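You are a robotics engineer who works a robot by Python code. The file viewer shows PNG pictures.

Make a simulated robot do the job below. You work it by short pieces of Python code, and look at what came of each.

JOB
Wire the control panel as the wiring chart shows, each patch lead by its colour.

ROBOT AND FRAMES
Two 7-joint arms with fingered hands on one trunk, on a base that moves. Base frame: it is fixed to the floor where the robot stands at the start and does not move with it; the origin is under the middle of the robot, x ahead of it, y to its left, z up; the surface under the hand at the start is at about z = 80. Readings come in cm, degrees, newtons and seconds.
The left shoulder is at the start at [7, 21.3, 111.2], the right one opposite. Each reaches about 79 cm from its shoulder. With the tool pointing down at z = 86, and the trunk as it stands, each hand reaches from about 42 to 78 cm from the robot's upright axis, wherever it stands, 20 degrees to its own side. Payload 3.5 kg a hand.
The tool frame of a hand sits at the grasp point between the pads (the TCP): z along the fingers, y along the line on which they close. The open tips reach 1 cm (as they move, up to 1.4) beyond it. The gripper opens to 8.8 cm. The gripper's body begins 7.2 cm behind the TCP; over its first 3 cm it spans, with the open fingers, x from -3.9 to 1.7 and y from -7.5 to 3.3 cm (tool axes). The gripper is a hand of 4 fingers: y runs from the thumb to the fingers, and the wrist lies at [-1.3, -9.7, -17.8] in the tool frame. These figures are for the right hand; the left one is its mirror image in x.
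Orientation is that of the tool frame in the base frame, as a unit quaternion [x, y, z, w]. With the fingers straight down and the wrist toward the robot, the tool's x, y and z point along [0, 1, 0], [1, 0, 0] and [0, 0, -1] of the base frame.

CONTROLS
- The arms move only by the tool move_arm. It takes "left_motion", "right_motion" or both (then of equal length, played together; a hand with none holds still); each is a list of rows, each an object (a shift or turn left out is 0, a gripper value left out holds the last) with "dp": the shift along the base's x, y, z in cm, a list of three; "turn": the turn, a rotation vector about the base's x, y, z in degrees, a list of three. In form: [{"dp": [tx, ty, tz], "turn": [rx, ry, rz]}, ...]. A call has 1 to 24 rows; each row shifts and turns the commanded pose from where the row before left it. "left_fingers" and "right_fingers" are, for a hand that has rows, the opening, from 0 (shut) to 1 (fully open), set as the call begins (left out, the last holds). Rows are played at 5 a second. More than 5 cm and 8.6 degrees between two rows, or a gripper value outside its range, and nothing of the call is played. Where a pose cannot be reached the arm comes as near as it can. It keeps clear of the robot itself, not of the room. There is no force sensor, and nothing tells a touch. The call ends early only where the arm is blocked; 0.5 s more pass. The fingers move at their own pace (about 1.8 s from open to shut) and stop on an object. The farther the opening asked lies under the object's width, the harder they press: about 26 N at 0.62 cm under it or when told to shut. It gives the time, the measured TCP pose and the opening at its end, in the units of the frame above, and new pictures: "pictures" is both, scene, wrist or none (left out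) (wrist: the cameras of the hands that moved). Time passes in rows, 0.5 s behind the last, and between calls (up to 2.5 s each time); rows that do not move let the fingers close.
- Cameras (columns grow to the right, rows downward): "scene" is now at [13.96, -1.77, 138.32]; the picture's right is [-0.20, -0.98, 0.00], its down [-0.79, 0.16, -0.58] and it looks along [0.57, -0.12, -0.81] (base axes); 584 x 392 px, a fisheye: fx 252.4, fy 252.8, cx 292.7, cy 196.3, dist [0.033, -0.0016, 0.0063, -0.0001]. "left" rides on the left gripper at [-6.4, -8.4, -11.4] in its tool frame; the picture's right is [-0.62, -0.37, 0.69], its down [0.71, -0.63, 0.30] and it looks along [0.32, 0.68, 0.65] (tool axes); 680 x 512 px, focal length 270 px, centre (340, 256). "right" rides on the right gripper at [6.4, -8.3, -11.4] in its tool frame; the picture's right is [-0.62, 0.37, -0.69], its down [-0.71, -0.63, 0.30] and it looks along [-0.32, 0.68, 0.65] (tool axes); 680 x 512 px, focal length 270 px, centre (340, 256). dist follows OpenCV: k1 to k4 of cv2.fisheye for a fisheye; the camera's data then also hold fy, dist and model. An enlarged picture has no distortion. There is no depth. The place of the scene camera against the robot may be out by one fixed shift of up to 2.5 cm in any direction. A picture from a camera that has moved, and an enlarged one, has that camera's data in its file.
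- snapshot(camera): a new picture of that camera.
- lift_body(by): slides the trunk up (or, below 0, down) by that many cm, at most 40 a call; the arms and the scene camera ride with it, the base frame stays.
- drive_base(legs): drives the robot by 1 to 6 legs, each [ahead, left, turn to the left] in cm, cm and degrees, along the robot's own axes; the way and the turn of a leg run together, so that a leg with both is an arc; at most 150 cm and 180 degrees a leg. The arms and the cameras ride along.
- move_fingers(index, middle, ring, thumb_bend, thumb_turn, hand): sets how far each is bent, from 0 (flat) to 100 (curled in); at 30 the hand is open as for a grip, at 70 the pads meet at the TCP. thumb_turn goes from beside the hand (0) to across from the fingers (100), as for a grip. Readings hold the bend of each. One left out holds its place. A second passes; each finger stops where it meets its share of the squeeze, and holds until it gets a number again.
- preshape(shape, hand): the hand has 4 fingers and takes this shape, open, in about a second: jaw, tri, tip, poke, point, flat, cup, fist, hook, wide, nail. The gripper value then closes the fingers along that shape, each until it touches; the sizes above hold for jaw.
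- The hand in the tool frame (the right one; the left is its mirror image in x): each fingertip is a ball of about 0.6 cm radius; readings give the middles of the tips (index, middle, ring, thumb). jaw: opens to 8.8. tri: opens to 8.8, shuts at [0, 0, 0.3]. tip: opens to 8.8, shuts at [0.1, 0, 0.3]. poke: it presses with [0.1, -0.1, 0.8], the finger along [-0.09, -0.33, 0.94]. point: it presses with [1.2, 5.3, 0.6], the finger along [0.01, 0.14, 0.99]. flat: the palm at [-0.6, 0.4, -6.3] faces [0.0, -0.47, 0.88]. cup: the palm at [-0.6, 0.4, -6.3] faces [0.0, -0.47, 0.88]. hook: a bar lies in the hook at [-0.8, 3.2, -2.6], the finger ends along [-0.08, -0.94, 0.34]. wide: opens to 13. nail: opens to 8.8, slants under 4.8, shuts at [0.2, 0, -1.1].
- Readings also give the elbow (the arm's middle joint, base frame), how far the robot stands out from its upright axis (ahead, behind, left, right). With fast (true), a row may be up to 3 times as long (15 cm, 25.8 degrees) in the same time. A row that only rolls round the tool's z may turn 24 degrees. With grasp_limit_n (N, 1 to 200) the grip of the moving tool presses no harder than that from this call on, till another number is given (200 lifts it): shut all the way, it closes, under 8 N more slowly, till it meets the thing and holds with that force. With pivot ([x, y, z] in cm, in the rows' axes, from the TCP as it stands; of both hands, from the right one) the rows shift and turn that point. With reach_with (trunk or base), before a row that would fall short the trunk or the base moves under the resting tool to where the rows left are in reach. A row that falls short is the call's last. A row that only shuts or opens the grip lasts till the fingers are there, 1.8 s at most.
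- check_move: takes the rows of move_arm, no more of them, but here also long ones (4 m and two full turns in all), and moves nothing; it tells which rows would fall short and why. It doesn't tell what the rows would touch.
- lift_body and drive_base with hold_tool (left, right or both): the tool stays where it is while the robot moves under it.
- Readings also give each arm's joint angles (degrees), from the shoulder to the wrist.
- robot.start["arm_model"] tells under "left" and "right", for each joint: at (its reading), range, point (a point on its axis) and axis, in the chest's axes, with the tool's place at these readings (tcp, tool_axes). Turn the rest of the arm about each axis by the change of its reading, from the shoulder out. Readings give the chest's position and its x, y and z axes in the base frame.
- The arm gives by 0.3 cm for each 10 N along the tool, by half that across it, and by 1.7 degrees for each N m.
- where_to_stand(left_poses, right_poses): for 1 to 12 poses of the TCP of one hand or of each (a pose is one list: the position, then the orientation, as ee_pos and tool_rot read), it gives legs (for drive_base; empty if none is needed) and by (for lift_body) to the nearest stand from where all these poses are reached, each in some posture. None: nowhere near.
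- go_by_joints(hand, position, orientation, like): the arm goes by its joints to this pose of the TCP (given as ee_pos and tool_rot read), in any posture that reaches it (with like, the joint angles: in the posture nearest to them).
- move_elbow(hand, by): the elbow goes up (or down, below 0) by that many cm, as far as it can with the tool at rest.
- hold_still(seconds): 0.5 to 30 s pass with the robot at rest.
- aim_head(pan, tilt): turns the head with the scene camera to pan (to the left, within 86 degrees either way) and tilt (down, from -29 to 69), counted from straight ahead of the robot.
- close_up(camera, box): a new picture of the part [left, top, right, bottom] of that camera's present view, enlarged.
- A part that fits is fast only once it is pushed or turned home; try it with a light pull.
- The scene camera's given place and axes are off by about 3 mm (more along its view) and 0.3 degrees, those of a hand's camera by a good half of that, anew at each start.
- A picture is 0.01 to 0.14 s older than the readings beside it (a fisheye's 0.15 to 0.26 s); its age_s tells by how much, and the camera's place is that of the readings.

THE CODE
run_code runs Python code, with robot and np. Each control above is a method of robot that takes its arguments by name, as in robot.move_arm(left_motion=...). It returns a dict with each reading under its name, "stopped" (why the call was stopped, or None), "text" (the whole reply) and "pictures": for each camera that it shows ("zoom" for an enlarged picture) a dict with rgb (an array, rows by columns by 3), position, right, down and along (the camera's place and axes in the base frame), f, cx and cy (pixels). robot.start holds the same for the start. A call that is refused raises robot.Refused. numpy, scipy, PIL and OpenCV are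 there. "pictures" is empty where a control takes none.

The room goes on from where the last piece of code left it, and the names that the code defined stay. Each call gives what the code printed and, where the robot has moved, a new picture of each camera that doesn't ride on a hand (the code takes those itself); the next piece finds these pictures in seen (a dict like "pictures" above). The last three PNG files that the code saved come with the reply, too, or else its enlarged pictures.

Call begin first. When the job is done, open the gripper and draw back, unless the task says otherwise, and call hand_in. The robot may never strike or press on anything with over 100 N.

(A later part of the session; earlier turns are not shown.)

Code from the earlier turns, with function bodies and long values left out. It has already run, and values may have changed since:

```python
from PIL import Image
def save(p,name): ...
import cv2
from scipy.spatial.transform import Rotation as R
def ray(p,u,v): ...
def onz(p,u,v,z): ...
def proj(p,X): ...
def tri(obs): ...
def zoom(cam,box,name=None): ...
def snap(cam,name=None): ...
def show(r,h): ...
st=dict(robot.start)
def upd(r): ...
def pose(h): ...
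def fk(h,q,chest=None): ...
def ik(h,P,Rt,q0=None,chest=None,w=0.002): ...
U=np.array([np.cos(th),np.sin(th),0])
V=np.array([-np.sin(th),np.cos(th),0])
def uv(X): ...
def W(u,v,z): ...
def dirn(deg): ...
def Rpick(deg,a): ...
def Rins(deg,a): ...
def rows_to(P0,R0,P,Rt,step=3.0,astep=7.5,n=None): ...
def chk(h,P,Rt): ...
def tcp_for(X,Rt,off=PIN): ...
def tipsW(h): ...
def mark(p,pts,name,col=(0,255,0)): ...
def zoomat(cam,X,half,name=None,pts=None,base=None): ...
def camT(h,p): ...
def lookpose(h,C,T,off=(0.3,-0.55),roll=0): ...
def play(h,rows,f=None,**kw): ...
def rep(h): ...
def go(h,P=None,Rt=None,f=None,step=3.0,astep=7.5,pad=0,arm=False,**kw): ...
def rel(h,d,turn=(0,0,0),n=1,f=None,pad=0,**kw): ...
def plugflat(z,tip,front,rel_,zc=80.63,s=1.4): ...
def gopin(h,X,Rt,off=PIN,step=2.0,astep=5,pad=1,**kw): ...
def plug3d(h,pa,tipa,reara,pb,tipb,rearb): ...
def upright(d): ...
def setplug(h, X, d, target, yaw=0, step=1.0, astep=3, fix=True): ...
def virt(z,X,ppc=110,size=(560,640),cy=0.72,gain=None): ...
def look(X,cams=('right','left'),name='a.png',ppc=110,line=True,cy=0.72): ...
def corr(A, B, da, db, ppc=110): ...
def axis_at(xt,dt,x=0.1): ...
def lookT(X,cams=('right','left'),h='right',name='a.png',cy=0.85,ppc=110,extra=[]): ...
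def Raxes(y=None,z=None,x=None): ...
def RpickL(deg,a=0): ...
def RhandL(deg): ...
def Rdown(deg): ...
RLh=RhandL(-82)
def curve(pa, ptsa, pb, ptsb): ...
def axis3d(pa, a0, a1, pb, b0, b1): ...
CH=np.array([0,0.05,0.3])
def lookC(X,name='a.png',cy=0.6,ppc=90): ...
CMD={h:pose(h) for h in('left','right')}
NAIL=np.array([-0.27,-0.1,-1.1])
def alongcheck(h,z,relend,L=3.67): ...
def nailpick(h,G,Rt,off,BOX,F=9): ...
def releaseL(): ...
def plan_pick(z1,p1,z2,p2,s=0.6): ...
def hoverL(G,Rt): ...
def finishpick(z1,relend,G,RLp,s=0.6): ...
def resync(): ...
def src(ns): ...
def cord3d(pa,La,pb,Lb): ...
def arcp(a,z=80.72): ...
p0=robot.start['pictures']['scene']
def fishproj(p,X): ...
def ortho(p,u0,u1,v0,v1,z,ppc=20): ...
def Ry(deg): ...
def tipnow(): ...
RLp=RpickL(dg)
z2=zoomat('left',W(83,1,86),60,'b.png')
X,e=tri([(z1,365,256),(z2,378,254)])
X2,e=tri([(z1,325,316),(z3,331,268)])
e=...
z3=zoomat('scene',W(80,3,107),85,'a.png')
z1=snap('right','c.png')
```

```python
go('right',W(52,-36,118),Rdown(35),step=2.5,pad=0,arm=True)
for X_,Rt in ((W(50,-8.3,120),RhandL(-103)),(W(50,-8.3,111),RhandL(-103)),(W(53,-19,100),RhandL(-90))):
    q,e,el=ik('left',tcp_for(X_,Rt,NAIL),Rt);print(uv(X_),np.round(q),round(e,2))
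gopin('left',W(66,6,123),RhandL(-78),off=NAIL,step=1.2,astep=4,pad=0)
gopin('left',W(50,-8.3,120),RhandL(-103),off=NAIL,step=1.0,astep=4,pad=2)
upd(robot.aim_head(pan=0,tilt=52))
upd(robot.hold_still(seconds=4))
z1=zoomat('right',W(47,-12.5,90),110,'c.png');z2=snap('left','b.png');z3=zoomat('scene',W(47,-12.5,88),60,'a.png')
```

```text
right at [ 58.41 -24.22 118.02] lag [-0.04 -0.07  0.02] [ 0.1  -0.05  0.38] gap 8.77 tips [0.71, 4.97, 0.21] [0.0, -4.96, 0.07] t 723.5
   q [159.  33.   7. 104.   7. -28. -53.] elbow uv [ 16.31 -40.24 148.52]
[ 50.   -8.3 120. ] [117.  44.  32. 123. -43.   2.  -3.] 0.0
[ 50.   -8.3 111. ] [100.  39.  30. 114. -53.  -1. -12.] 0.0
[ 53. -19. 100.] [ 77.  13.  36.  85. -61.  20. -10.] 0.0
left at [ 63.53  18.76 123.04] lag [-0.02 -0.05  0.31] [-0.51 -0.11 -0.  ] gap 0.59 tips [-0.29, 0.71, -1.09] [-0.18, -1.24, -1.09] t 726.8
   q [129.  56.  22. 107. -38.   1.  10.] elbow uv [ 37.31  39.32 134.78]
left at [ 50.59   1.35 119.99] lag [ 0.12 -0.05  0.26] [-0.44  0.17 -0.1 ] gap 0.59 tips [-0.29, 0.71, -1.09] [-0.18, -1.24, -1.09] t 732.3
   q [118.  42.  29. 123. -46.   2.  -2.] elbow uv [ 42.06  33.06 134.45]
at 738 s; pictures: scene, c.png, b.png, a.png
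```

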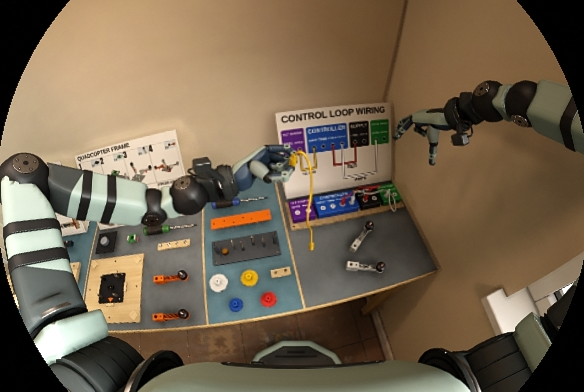

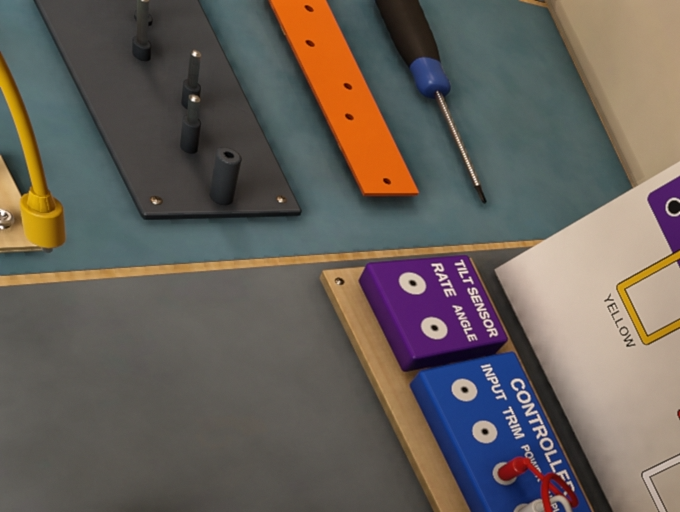

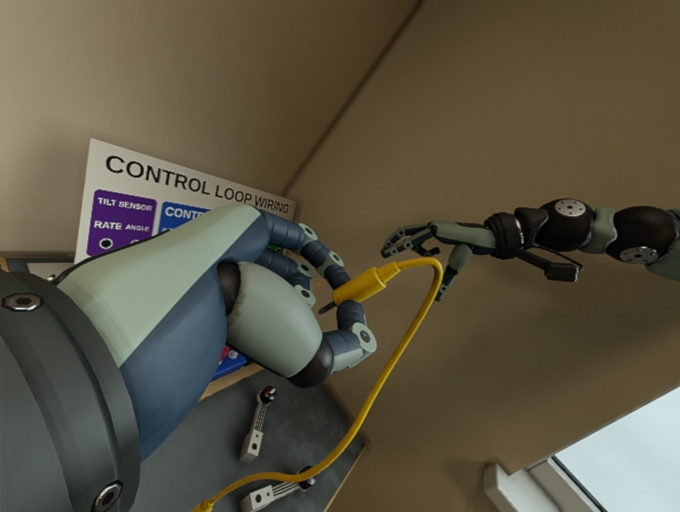

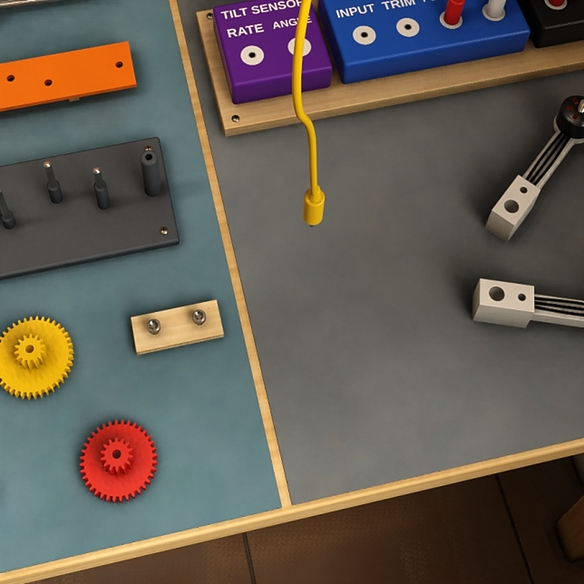

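```python
X,e=tri([(z1,39,197),(z2,213,501)]);print(uv(X),e)
tipz=X[2]-5.0;N0=W(50,-8.3,120);sh=W(47.5,-12.5,0)-np.r_[X[:2],0];print(tipz,uv(sh))
N1=N0+sh+[0,0,80.0-tipz]
RLa=RhandL(-103)
gopin('left',N1+[0,0,2.5],RLa,off=NAIL,step=0.7,pad=0)
gopin('left',N1-0.3*V,RLa,off=NAIL,step=0.5,pad=2)
z3=zoomat('scene',W(47,-15,83),40,'a.png');z1=zoomat('right',W(49,-15,83),70,'c.png')
```

```text
[ 46.63 -12.29  94.58] [0.37, 0.37]
89.57628015588682 [ 0.87 -0.21  0.  ]
left at [ 51.4    1.44 112.75] lag [0.04 0.06 0.1 ] [-0.43  0.28 -0.09] gap 0.62 tips [-0.27, 0.67, -1.12] [-0.17, -1.25, -1.23] t 743.2
   q [104.  38.  29. 114. -53.  -0.  -8.] elbow uv [ 44.19  30.94 129.3 ]
left at [ 51.44   0.98 110.42] lag [ 0.01 -0.11  0.27] [-0.56  0.18 -0.09] gap 0.62 tips [-0.27, 0.67, -1.12] [-0.17, -1.25, -1.23] t 744.9
   q [ 99.  36.  30. 111. -55.  -1. -10.] elbow uv [ 44.8   29.78 127.47]
at 745 s; pictures: scene, a.png, c.png
```

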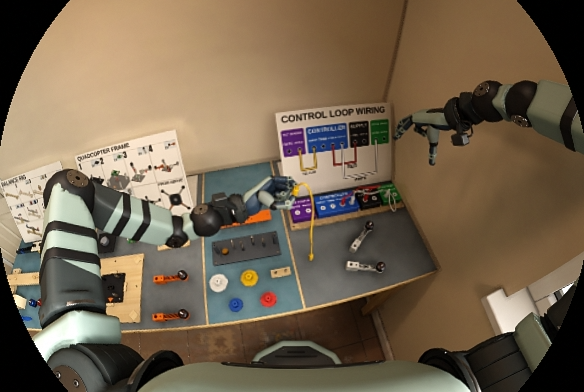

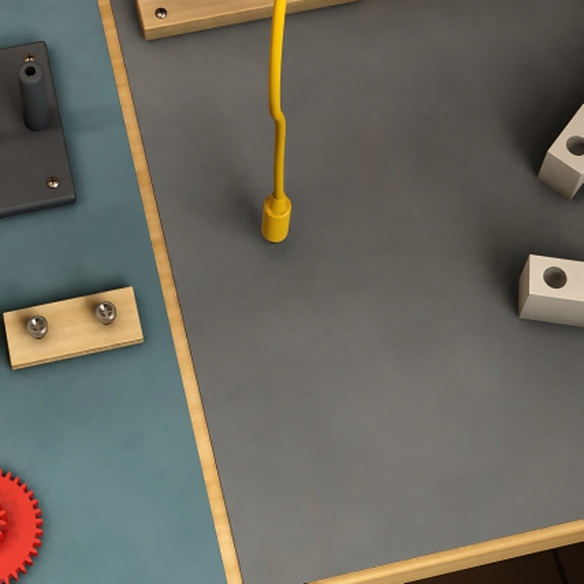

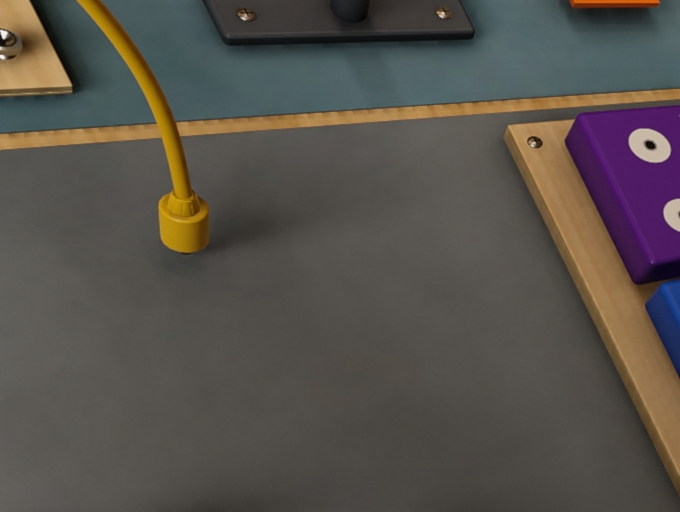

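```python
dl=-V*0.985-U*0.17
gopin('left',N1+dl*1.5+[0,0,-0.6],RLa,off=NAIL,step=0.5,pad=0)
gopin('left',N1+dl*4.5+[0,0,-1.8],RLa,off=NAIL,step=0.6,pad=0)
ims=[zoomat('right',W(49,-15,83),70)['rgb']]
gopin('left',N1+dl*7+[0,0,-6],RLa,off=NAIL,step=0.7,pad=1)
z1=zoomat('right',W(49,-15,83),70);ims.append(z1['rgb']);Image.fromarray(np.hstack(ims)).save('a.png')
```

```text
left at [ 51.29  -0.27 109.78] lag [-0.14 -0.15  0.23] [-0.56  0.18 -0.09] gap 0.62 tips [-0.27, 0.67, -1.12] [-0.17, -1.25, -1.23] t 748.9
   q [ 97.  34.  31. 110. -55.   1. -10.] elbow uv [ 45.38  29.2  126.55]
left at [ 51.54  -3.28 108.51] lag [-0.02 -0.17  0.16] [-0.44  0.17 -0.1 ] gap 0.62 tips [-0.27, 0.67, -1.12] [-0.17, -1.25, -1.23] t 750.4
   q [ 94.  29.  34. 107. -55.   4. -10.] elbow uv [ 46.08  26.73 125.21]
left at [ 51.76  -5.82 104.25] lag [ 0.1  -0.21  0.1 ] [-0.56  0.18 -0.09] gap 0.62 tips [-0.27, 0.67, -1.12] [-0.23, -1.14, -1.08] t 752.1
   q [ 85.  24.  36.  99. -57.   5. -11.] elbow uv [ 46.01  23.45 121.48]
at 752 s; pictures: scene, a.png
```

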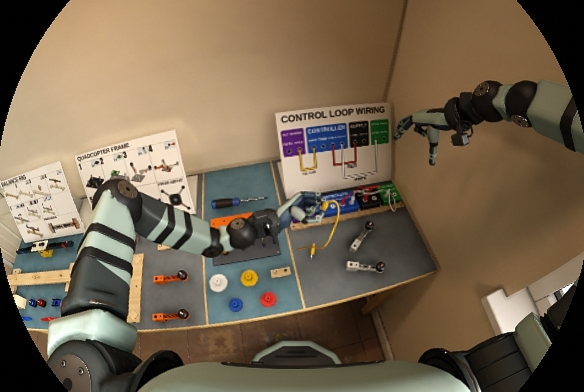

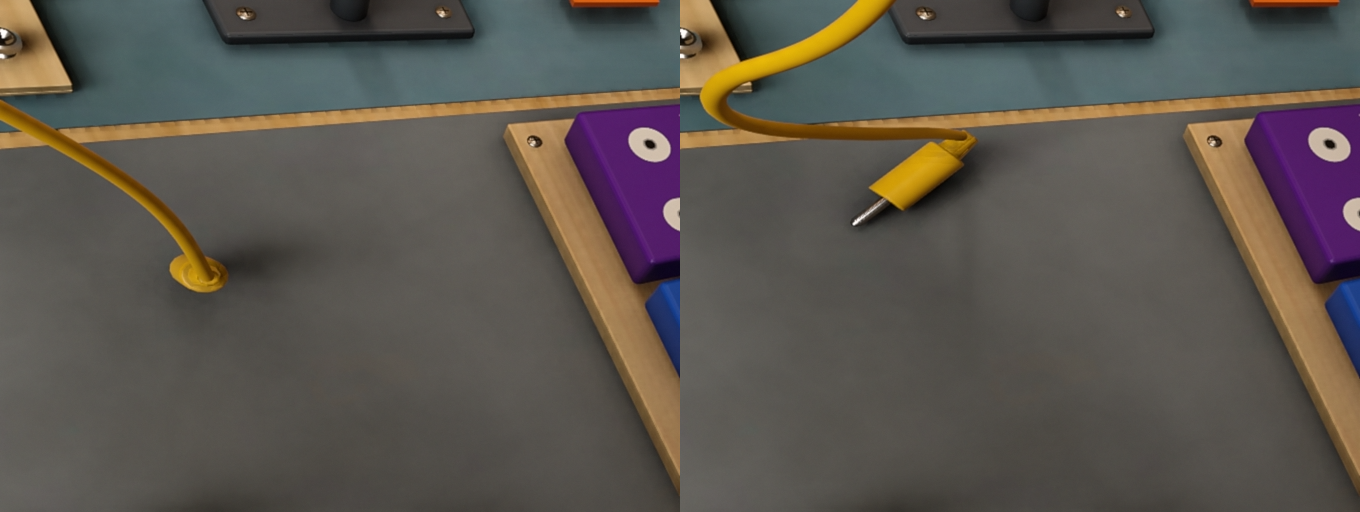

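```python
gopin('left',N1+dl*5+[0,0,-1.5],RLa,off=NAIL,step=0.7,pad=0)
ims=[zoomat('right',W(49,-17,83),75)['rgb']]
gopin('left',N1+dl*10+[0,0,-2.2],RLa,off=NAIL,step=0.7,pad=0)
ims.append(zoomat('right',W(49,-17,83),75)['rgb'])
gopin('left',N1+dl*14+[0,0,-4.0],RLa,off=NAIL,step=0.7,pad=1)
ims.append(zoomat('right',W(49,-17,83),75)['rgb']);Image.fromarray(np.hstack(ims)).save('a.png')
z3=zoomat('scene',W(47,-18,90),55,'b.png')
```

```text
left at [ 51.65  -3.81 108.83] lag [ 0.07 -0.2   0.18] [-0.43  0.28 -0.09] gap 0.62 tips [-0.27, 0.67, -1.12] [-0.23, -1.14, -1.08] t 756.6
   q [ 94.  29.  34. 107. -55.   5. -10.] elbow uv [ 46.19  26.03 125.4 ]
left at [ 52.    -8.65 108.16] lag [ 0.21 -0.05  0.21] [-0.43  0.28 -0.09] gap 0.62 tips [-0.27, 0.67, -1.12] [-0.23, -1.14, -1.08] t 759.1
   q [ 91.  21.  38. 102. -53.  11.  -9.] elbow uv [ 46.74  22.12 124.01]
left at [ 52.12 -12.68 106.26] lag [ 0.16 -0.08  0.11] [-0.44  0.17 -0.1 ] gap 0.62 tips [-0.27, 0.67, -1.12] [-0.23, -1.14, -1.08] t 760.9
   q [ 86.  14.  41.  96. -52.  13.  -8.] elbow uv [ 46.76  18.36 121.8 ]
at 762 s; pictures: scene, b.png
```

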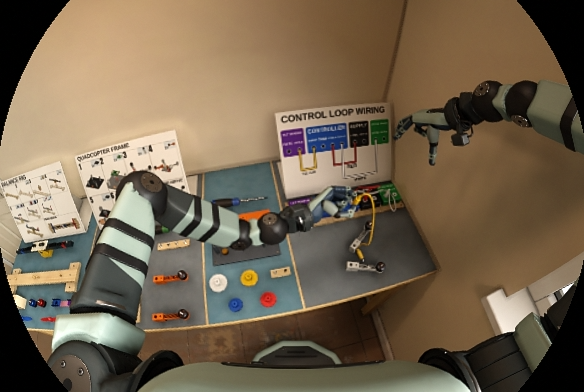

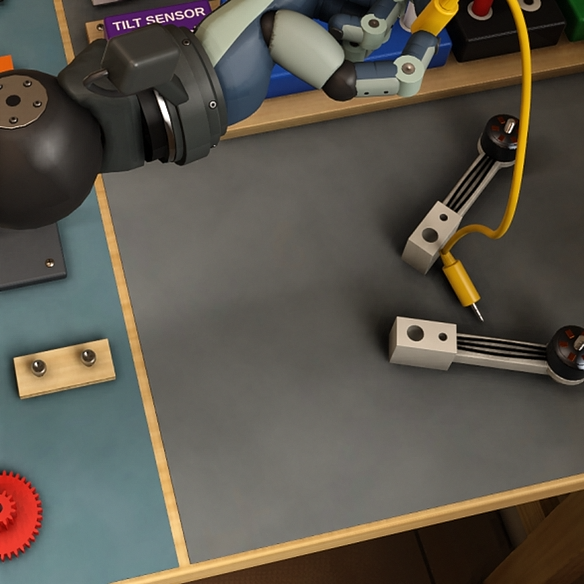

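```python
Image.fromarray(np.hstack(ims)).save('c.png')
gopin('left',N1+dl*13.5+[0,0,5.5],RLa,off=NAIL,step=0.8,pad=2)
z3=zoomat('scene',W(47,-24,90),55,'b.png')
z3=zoomat('scene',W(50,-33,82),45)
Image.fromarray(np.hstack([ortho(p0,35,65,-45,-20,82.5),ortho(z3,35,65,-45,-20,82.5)])).save('a.png')
```

```text
left at [ 51.94 -12.18 115.7 ] lag [-0.   -0.08  0.05] [-0.43  0.28 -0.09] gap 0.62 tips [-0.27, 0.67, -1.12] [-0.23, -1.14, -1.08] t 767.1
   q [102.  19.  43. 108. -45.  18.  -1.] elbow uv [ 46.54  21.01 130.05]
at 768 s; pictures: scene, b.png, a.png
```

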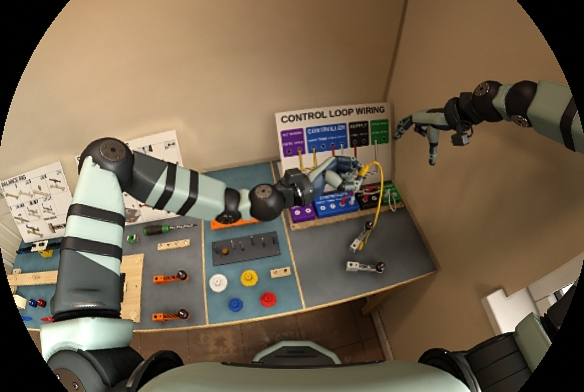

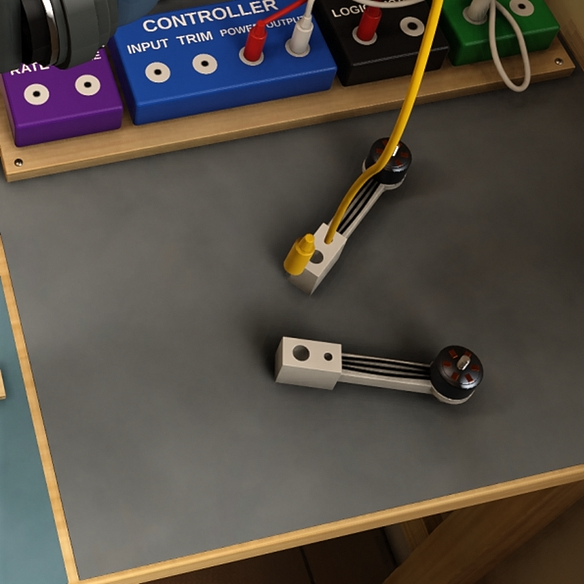

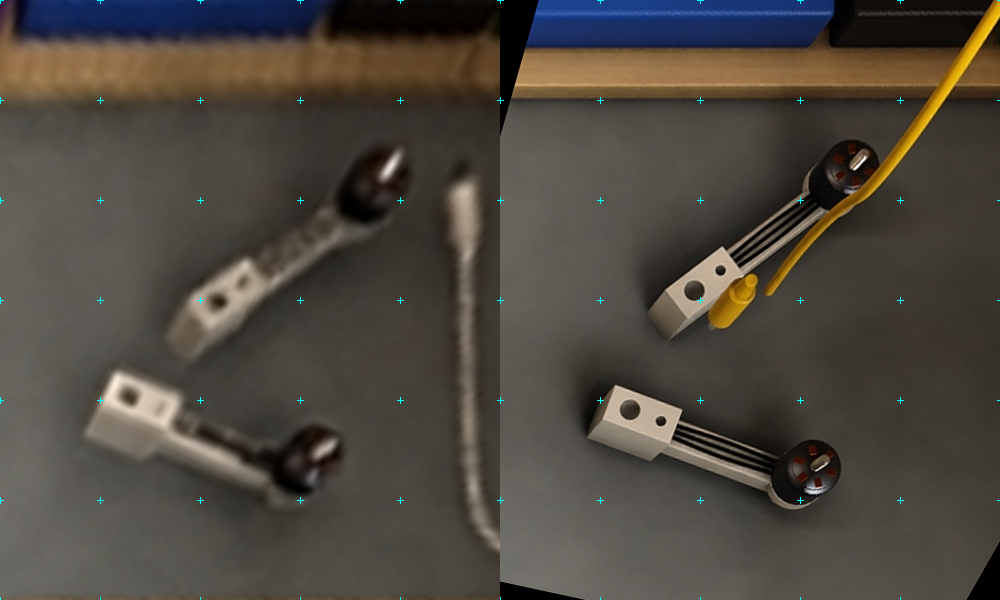

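```python
RLa=RhandL(-88)
N2=W(53,-5.5,114.5)
gopin('left',W(50,-21,117),RhandL(-103),off=NAIL,step=0.7,pad=0)
gopin('left',N2,RLa,off=NAIL,step=0.7,astep=2,pad=2)
upd(robot.hold_still(seconds=12))
z1=zoomat('right',W(51,-11,86),70,'c.png');z2=snap('left','b.png');z3=zoomat('scene',W(51,-11,86),40,'a.png')
```

```text
left at [ 53.29 -11.11 116.81] lag [ 0.12 -0.1   0.08] [-0.44  0.17 -0.1 ] gap 0.62 tips [-0.27, 0.67, -1.12] [-0.23, -1.14, -1.08] t 770.9
   q [104.  21.  43. 107. -44.  16.   2.] elbow uv [ 46.31  21.92 130.96]
left at [ 53.34   4.75 114.31] lag [ 0.24 -0.02  0.08] [-0.11 -0.   -0.05] gap 0.62 tips [-0.27, 0.67, -1.12] [-0.23, -1.14, -1.08] t 777.1
   q [106.  45.  29. 123. -52.  14. -14.] elbow uv [ 42.56  33.94 129.42]
at 790 s; pictures: scene, c.png, b.png, a.png
```

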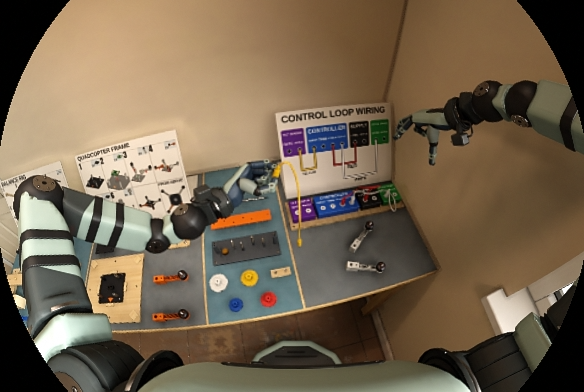

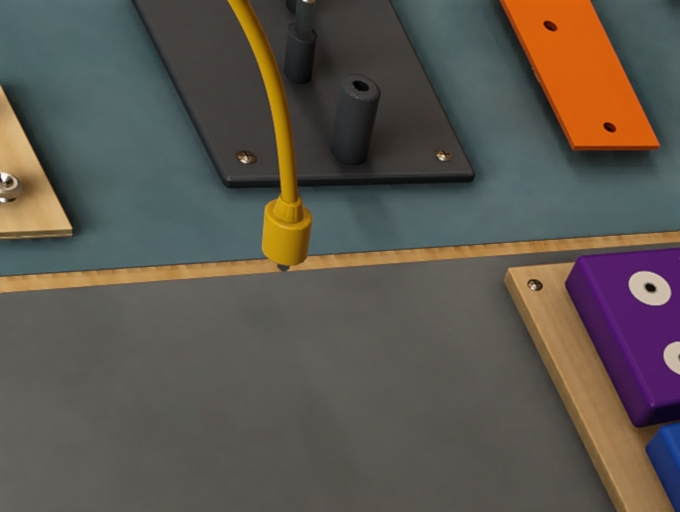

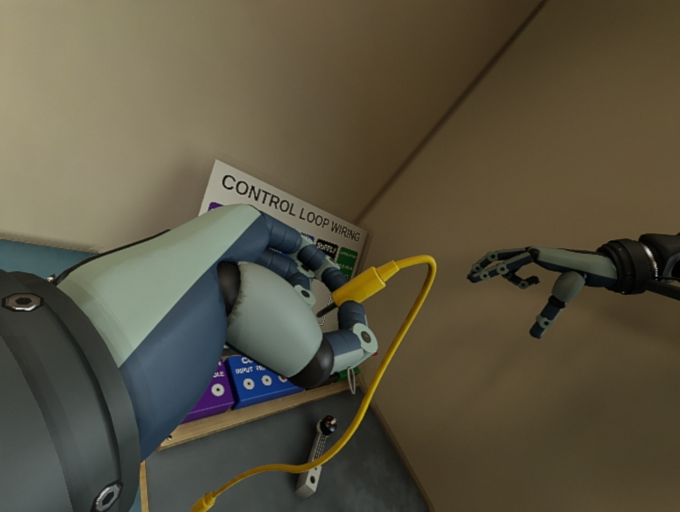

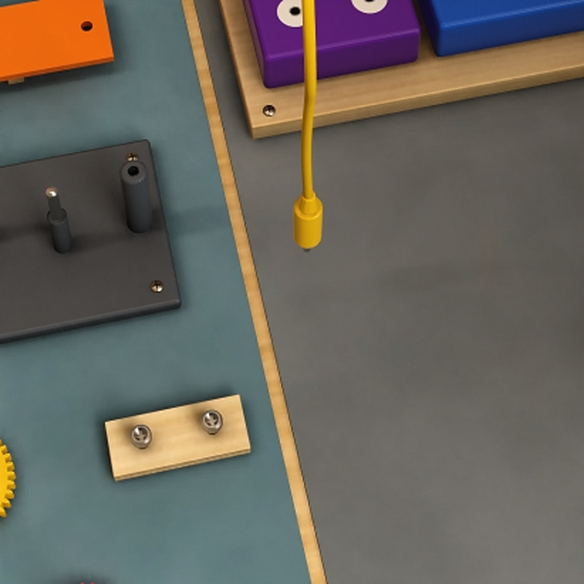

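```python
X,e=tri([(z1,289,203),(z2,215,493)]);print(uv(X),e)
tipz=X[2]-5.0;sh=W(51,-10.5,0)-np.r_[X[:2],0]
N1=N2+sh+[0,0,80.0-tipz];print(uv(N1))
dl=-V*0.97-U*0.24
gopin('left',N1+[0,0,0.3],RLa,off=NAIL,step=0.5,pad=1)
ims=[]
for a,b in ((1.5,-0.5),(5,-1.3),(8.5,-2.8),(11.5,-5.2)):
    gopin('left',N1+dl*a+[0,0,b],RLa,off=NAIL,step=0.6,pad=0)
    ims.append(cv2.resize(zoomat('right',W(50,-15,82),70)['rgb'],(510,384)))
Image.fromarray(np.vstack([np.hstack(ims[:2]),np.hstack(ims[2:])])).save('a.png')
```

```text
[ 51.76 -10.58  88.79] [0.17, 0.17]
[ 52.24  -5.42 110.71]
left at [ 52.6    4.7  110.77] lag [0.26 0.   0.03] [-0.11 -0.   -0.05] gap 0.62 tips [-0.27, 0.67, -1.12] [-0.23, -1.14, -1.08] t 794.2
   q [ 98.  43.  29. 120. -57.  12. -19.] elbow uv [ 43.5   33.33 126.68]
left at [ 52.47   3.22 109.99] lag [0.17 0.02 0.05] [-0.11 -0.   -0.05] gap 0.62 tips [-0.27, 0.67, -1.12] [-0.23, -1.14, -1.08] t 795.2
   q [ 96.  41.  31. 119. -58.  14. -20.] elbow uv [ 44.19  32.   125.78]
left at [ 52.26  -0.24 109.28] lag [0.06 0.06 0.14] [-0.11 -0.   -0.05] gap 0.62 tips [-0.27, 0.67, -1.12] [-0.23, -1.14, -1.08] t 796.9
   q [ 92.  35.  34. 117. -59.  19. -22.] elbow uv [ 45.2   29.1  124.49]
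left at [ 52.29  -3.78 107.76] lag [0.19 0.01 0.12] [-0.11 -0.   -0.05] gap 0.62 tips [-0.27, 0.67, -1.12] [-0.23, -1.14, -1.08] t 798.7
   q [ 86.  29.  39. 113. -59.  23. -24.] elbow uv [ 46.01  26.22 122.38]
left at [ 52.22  -7.   105.32] lag [ 0.21 -0.21  0.08] [-0.11 -0.   -0.05] gap 0.62 tips [-0.27, 0.67, -1.12] [-0.23, -1.14, -1.08] t 800.6
   q [ 80.  23.  41. 106. -60.  24. -24.] elbow uv [ 45.66  23.13 119.65]
at 801 s; pictures: scene, a.png
```

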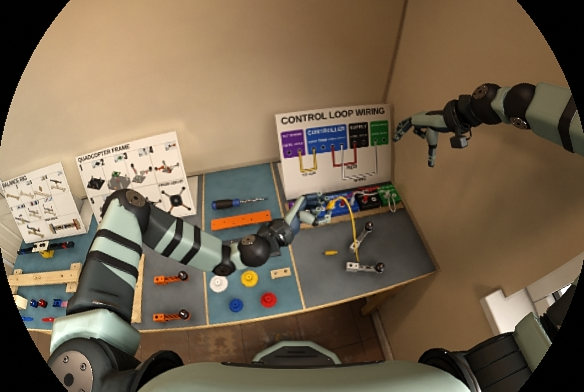

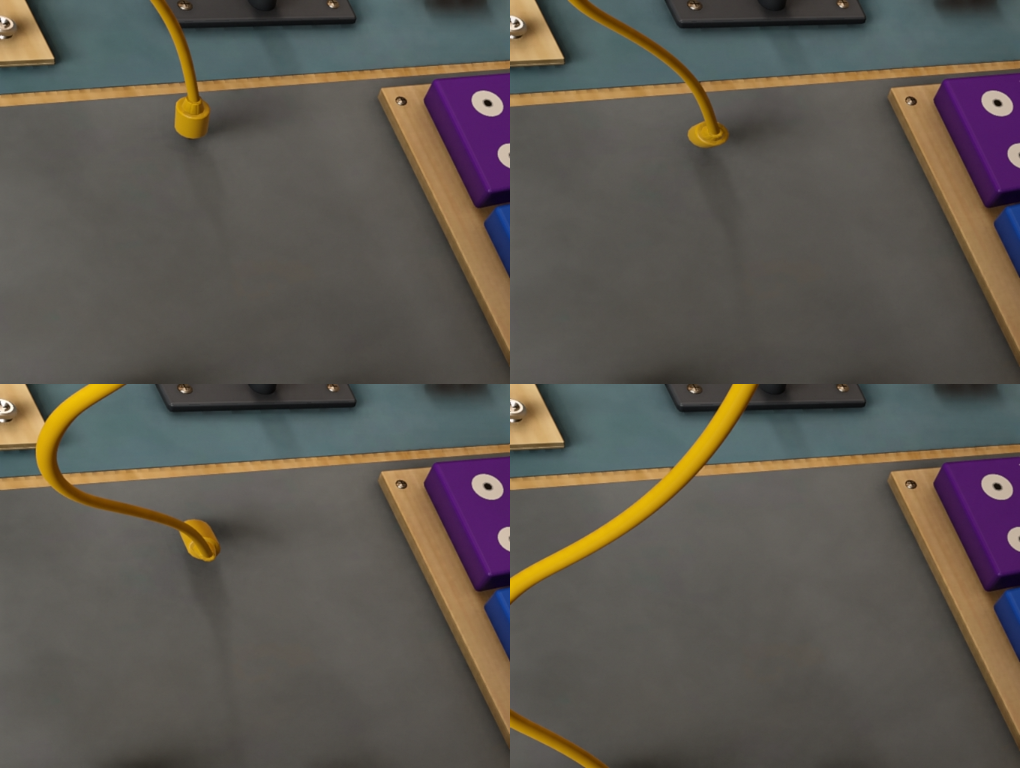

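```python
upd(robot.hold_still(seconds=1))
z3=zoomat('scene',W(47,-22,84),45,'a.png');z1=snap('right','c.png');z2=snap('left','b.png')
```

```text
at 805 s; pictures: scene, a.png, c.png, b.png
```

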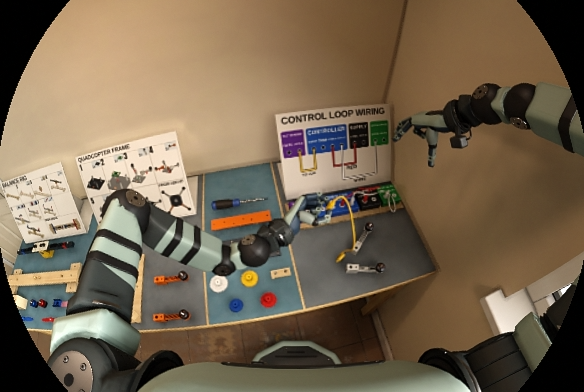

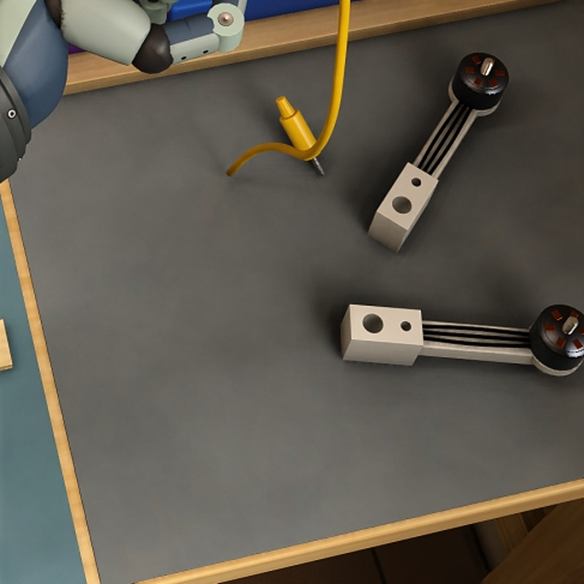

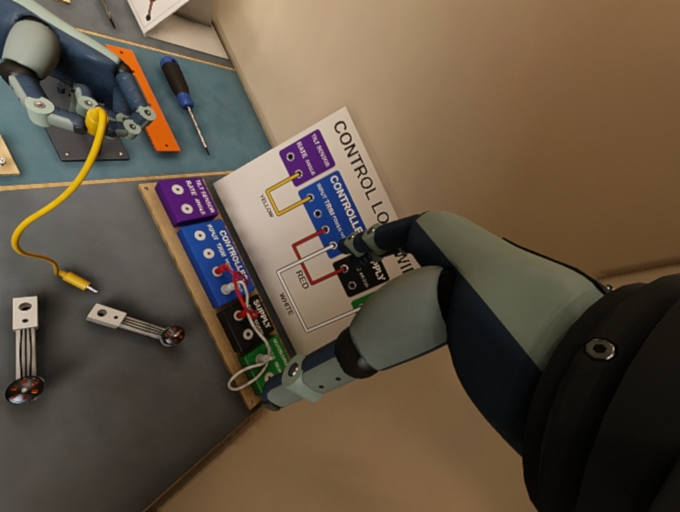

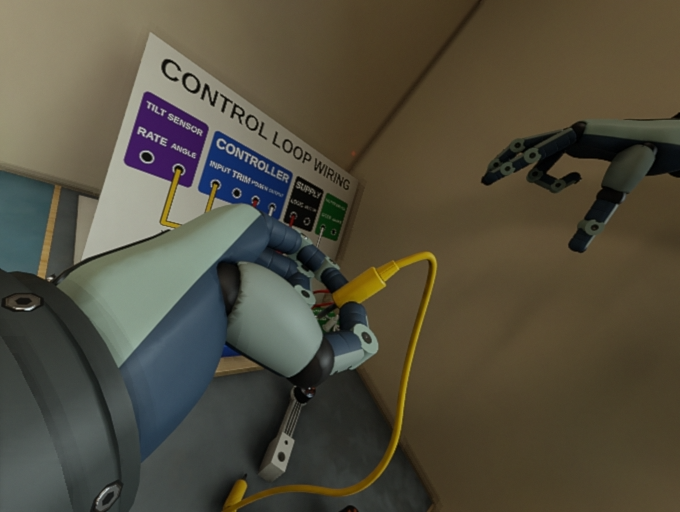

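```python
ims=[]
for i in range(3):
    upd(robot.hold_still(seconds=3))
    ims.append(cv2.resize(zoomat('right',W(47,-22,82),80)['rgb'],(510,384)))
Image.fromarray(np.hstack(ims)).save('a.png');z3=zoomat('scene',W(47,-22,84),45,'b.png')
```

```text
at 817 s; pictures: scene, a.png, b.png
```

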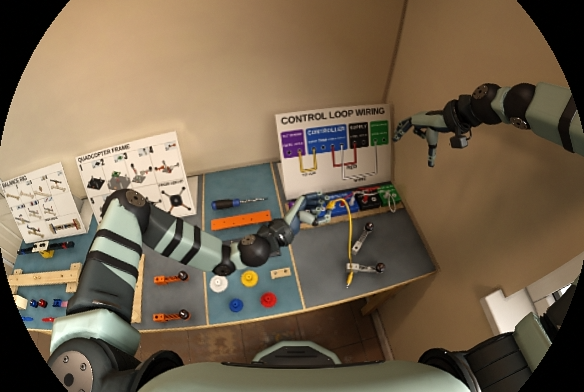

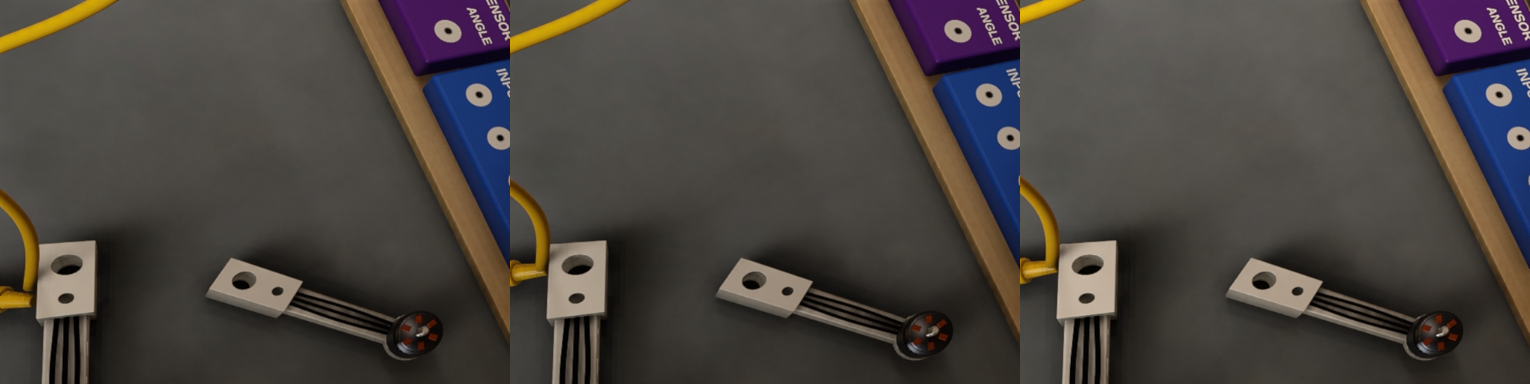

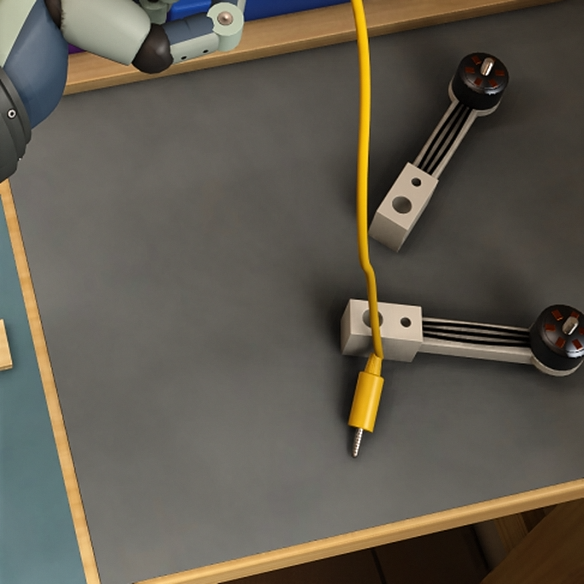

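```python
N=CMD['left'][0]+CMD['left'][1].apply(NAIL);print(uv(N))
RLb=RhandL(-105)
gopin('left',W(45,-19,107),RLb,off=NAIL,step=0.6,astep=2,pad=0)
gopin('left',W(44.5,-19.5,117),RLb,off=NAIL,step=0.6,pad=2)
z3=zoomat('scene',W(45,-24,86),45,'b.png')
z3=zoomat('scene',W(50,-33,82),45)
Image.fromarray(np.hstack([ortho(p0,35,65,-45,-20,82.5),ortho(z3,35,65,-45,-20,82.5)])).save('a.png')
```

```text
[ 49.48 -16.57 105.51]
left at [ 47.95 -10.19 106.89] lag [ 0.13 -0.08  0.16] [-0.21  0.14  0.05] gap 0.6 tips [-0.37, 0.72, -1.07] [-0.24, -1.29, -1.08] t 821.6
   q [ 86.  20.  39. 106. -54.  12. -16.] elbow uv [ 46.55  21.75 122.4 ]
left at [ 47.67 -10.67 116.78] lag [0.23 0.03 0.05] [-0.21  0.14  0.05] gap 0.6 tips [-0.37, 0.72, -1.07] [-0.24, -1.29, -1.08] t 825.5
   q [103.  23.  43. 119. -46.  19.  -8.] elbow uv [ 46.44  22.77 130.72]
at 826 s; pictures: scene, b.png, a.png
```

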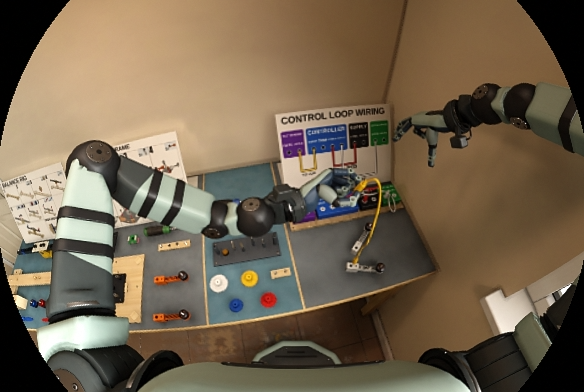

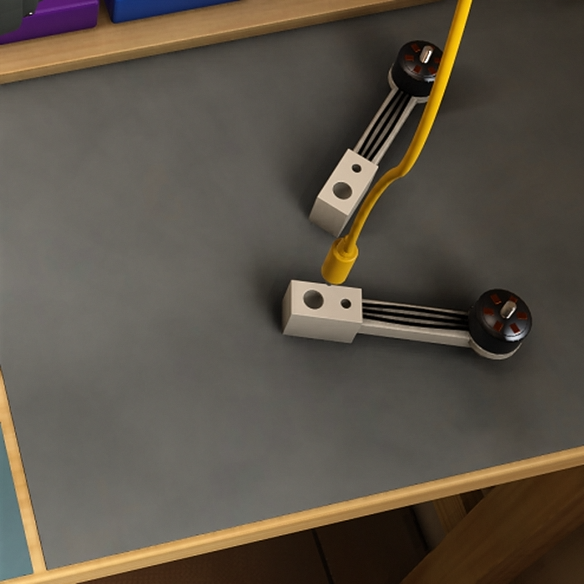

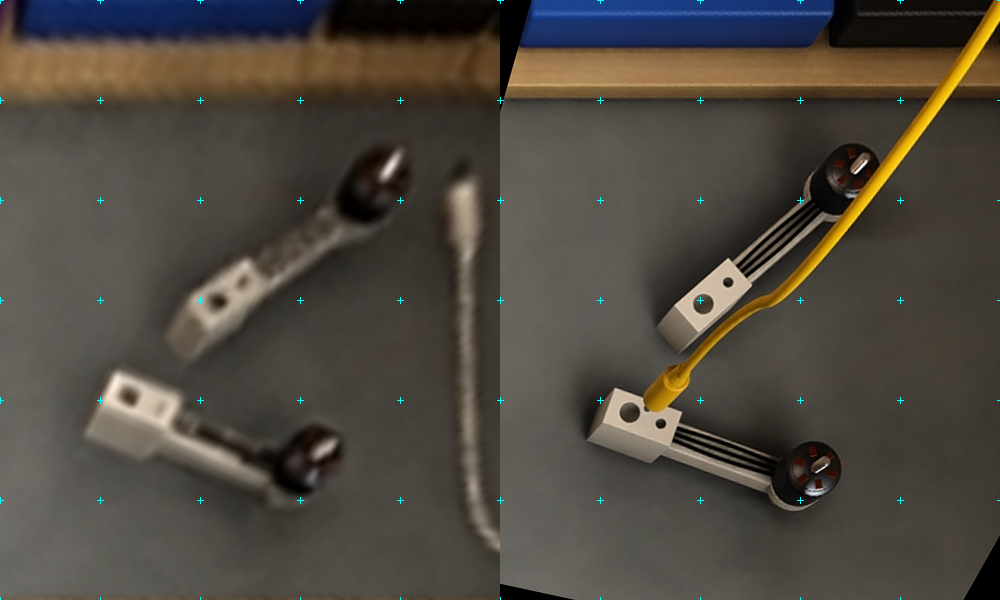

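```python
HOh=W(54.5,-20,116)
for X_ in (W(54,-32,126),W(54.5,-21,124.5)):
    q,e,el=ik('right',X_,Rdown(40));print(np.round(q),round(e,2),uv(el[3]))
go('right',W(55,-33,126),Rdown(40),step=2.5,pad=0,arm=True,f=0.3)
gopin('left',HOh,RLh,off=NAIL,step=0.7,astep=2,pad=2)
A,B=look(HOh+[0,0,.3],cy=0.8,line=False,ppc=90)
```

```text
[160.  26.  15.  95.   7. -40. -48.] 0.0 [ 17.3  -37.15 150.5 ]
[159.  18.  25. 102.   9. -30. -36.] 0.0 [ 19.35 -32.9  151.84]
right at [ 60.76 -20.68 126.11] lag [ 0.01 -0.1   0.11] [ 0.21 -0.1   0.1 ] gap 3.3 tips [0.76, 2.01, 0.3] [0.02, -2.53, 0.33] t 829.7
   q [158.  26.  14.  92.   6. -41. -49.] elbow uv [ 17.8  -37.12 150.36]
left at [ 58.06  -8.89 115.86] lag [0.31 0.17 0.13] [-0.37  0.32  0.02] gap 0.62 tips [-0.37, 0.72, -1.07] [-0.31, -1.17, -1.07] t 833.3
   q [ 99.  21.  47. 109. -44.  39.  -5.] elbow uv [ 46.78  21.6  129.06]
at 834 s; pictures: scene, a.png
```

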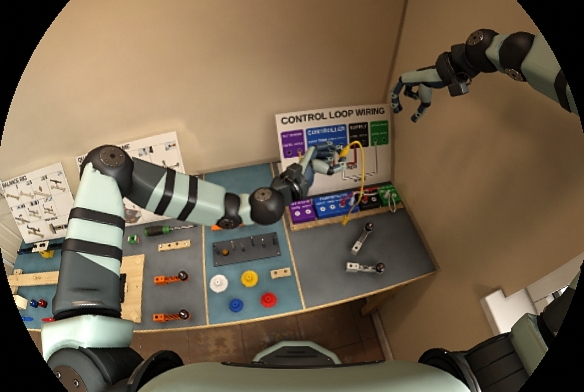

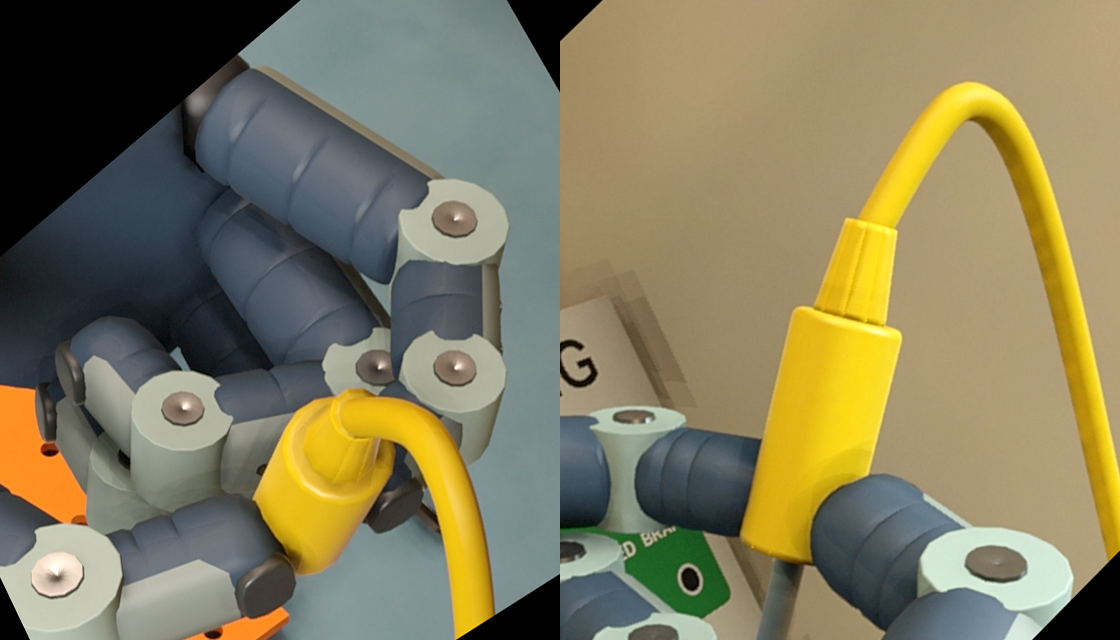

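```python
Xr,d=axis3d(A,(297,530),(355,412),B,(217,548),(312,222))
C=cord3d(A,[(400,418),(445,450),(465,510),(472,600)],B,[(318,215),(345,160),(380,115),(410,100),(445,120),(480,190),(510,310),(540,450),(555,530)])
RH=upright(d).inv()*Rdown(32);print(RH.apply([0,0,1]))
Gc=Xr+d*1.72
for X_ in (Gc-d*6,Gc):
    q,e,el=ik('right',tcp_for(X_,RH,CH),RH);print(np.round(q),round(e,2),uv(el[3]))
```

```text
rear [ 57.85  -8.98 119.23] [ 54.63 -21.05 119.23] [0.14, 0.14] dir [ 0.05  0.35 -0.94] tilt 20.6 cond 1.0
(400, 418) [ 54.84 -21.45 119.24] [0.08, 0.08]
(445, 450) [ 55.06 -21.91 119.1 ] [0.15, 0.15]
(465, 510) [ 54.41 -22.9  120.1 ] [0.38, 0.38]
(472, 600) [ 53.83 -23.49 119.23] [0.03, 0.03]
[ 0.05  0.35 -0.94]
[158.  34.  22. 112.   1. -16. -31.] 0.0 [ 16.94 -40.26 148.45]
[149.  32.  23. 114.  -2.  -7. -33.] 0.0 [ 20.45 -39.95 147.04]
at 834 s; pictures: none, as the robot has not moved
```

```python
RH=upright(d).inv()*Rdown(30)
gopin('right',Gc-d*7,RH,off=CH,step=2.5,pad=0,f=0.3)
gopin('right',Gc-d*2.8,RH,off=CH,step=1.5,pad=1)
A,B=lookC(Gc)
```

```text
right at [ 57.5  -11.05 124.48] lag [-0.02 -0.11  0.04] [ 0.13  0.02 -0.16] gap 2.67 tips [0.8, 1.9, 0.32] [0.05, -1.96, 0.27] t 837.5
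   q [159.  35.  24. 112.   5. -17. -29.] elbow uv [ 15.94 -40.54 148.27]
right at [ 57.68  -9.51 120.55] lag [-0.06 -0.03  0.04] [ 0.23 -0.08  0.08] gap 2.67 tips [0.8, 1.9, 0.32] [0.05, -1.96, 0.27] t 838.4
   q [154.  34.  24. 114.   3. -10. -30.] elbow uv [ 18.07 -40.23 147.71]
at 839 s; pictures: scene, a.png
```

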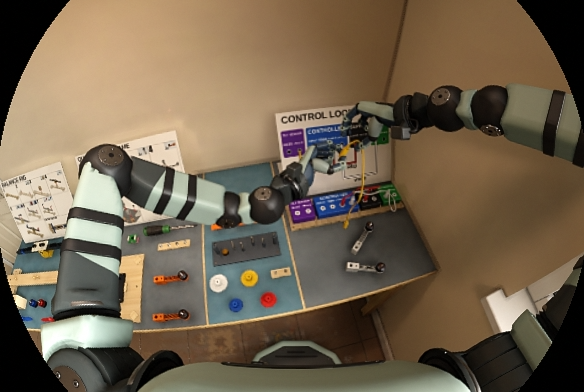

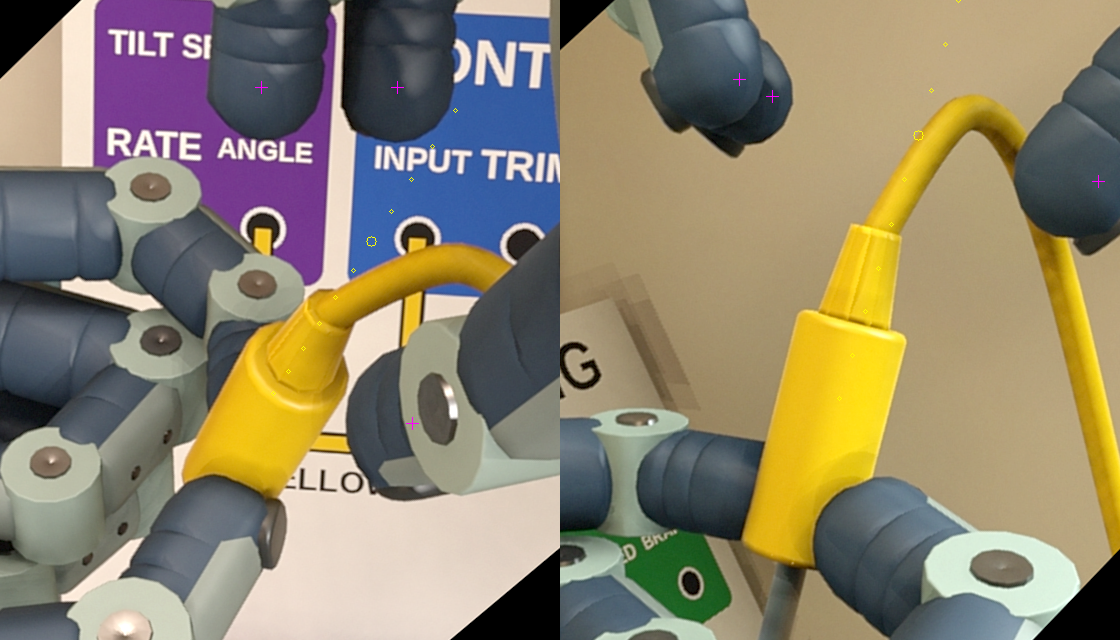

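```python
c=corr(A,B,-3,14,90);Gc=Gc+c
gopin('right',Gc-d*0.6,RH,off=CH,step=0.6,pad=1)
A,B=lookC(Gc)
```

```text
corr [-0.19 -0.03]
right at [ 57.76  -8.81 118.44] lag [ 0.1  -0.06 -0.01] [ 0.23 -0.08  0.08] gap 2.67 tips [0.8, 1.9, 0.32] [0.05, -1.96, 0.27] t 842.5
   q [151.  33.  24. 116.   2.  -6. -31.] elbow uv [ 19.35 -40.18 147.09]
at 843 s; pictures: scene, a.png
```

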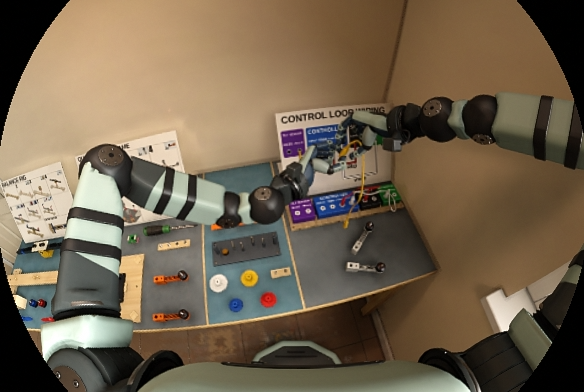

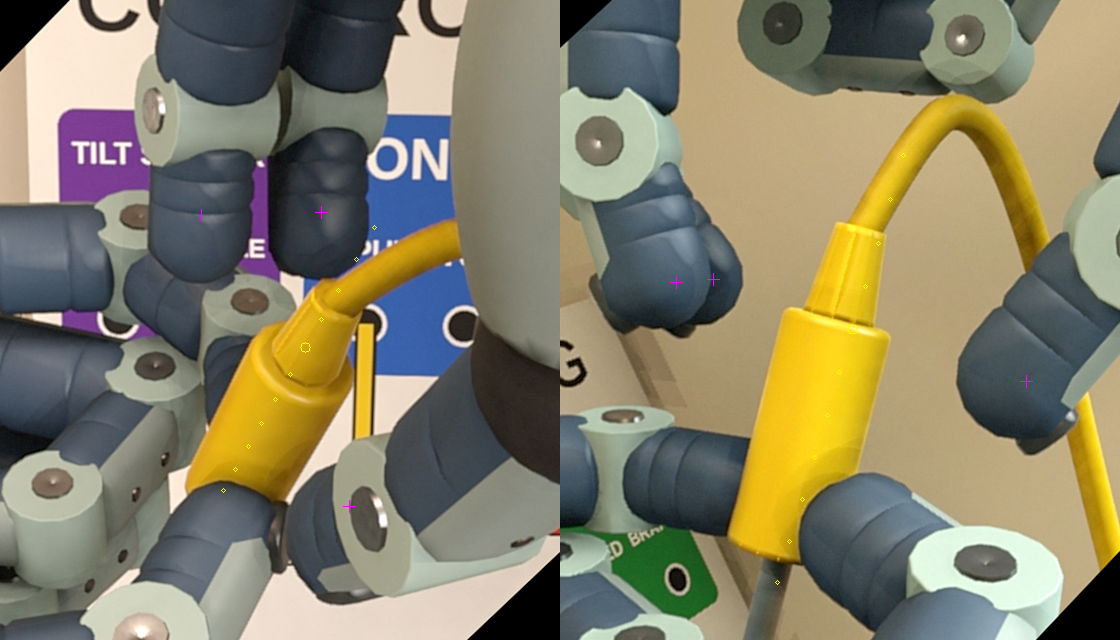

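```python
Gc=Gc+corr(A,B,0,3,90)+d*0.05
gopin('right',Gc,RH,off=CH,step=0.4,pad=1)
rel('right',[0,0,0],n=8,f=0.025,grasp_limit_n=7)
A,B=lookC(Gc)
```

```text
corr [-0.04 -0.01]
right at [ 57.58  -8.6  117.87] lag [-0.08 -0.07  0.03] [ 0.23 -0.08  0.08] gap 2.67 tips [0.8, 1.9, 0.32] [0.05, -1.96, 0.27] t 845.8
   q [150.  33.  24. 116.   1.  -5. -32.] elbow uv [ 19.52 -40.49 146.97]
right at [ 57.53  -8.62 117.89] lag [-0.13 -0.09  0.05] [ 0.23 -0.08  0.08] gap 0.73 tips [0.67, 0.75, 0.26] [-0.04, -0.91, 0.16] t 848.6
at 849 s; pictures: scene, a.png
```

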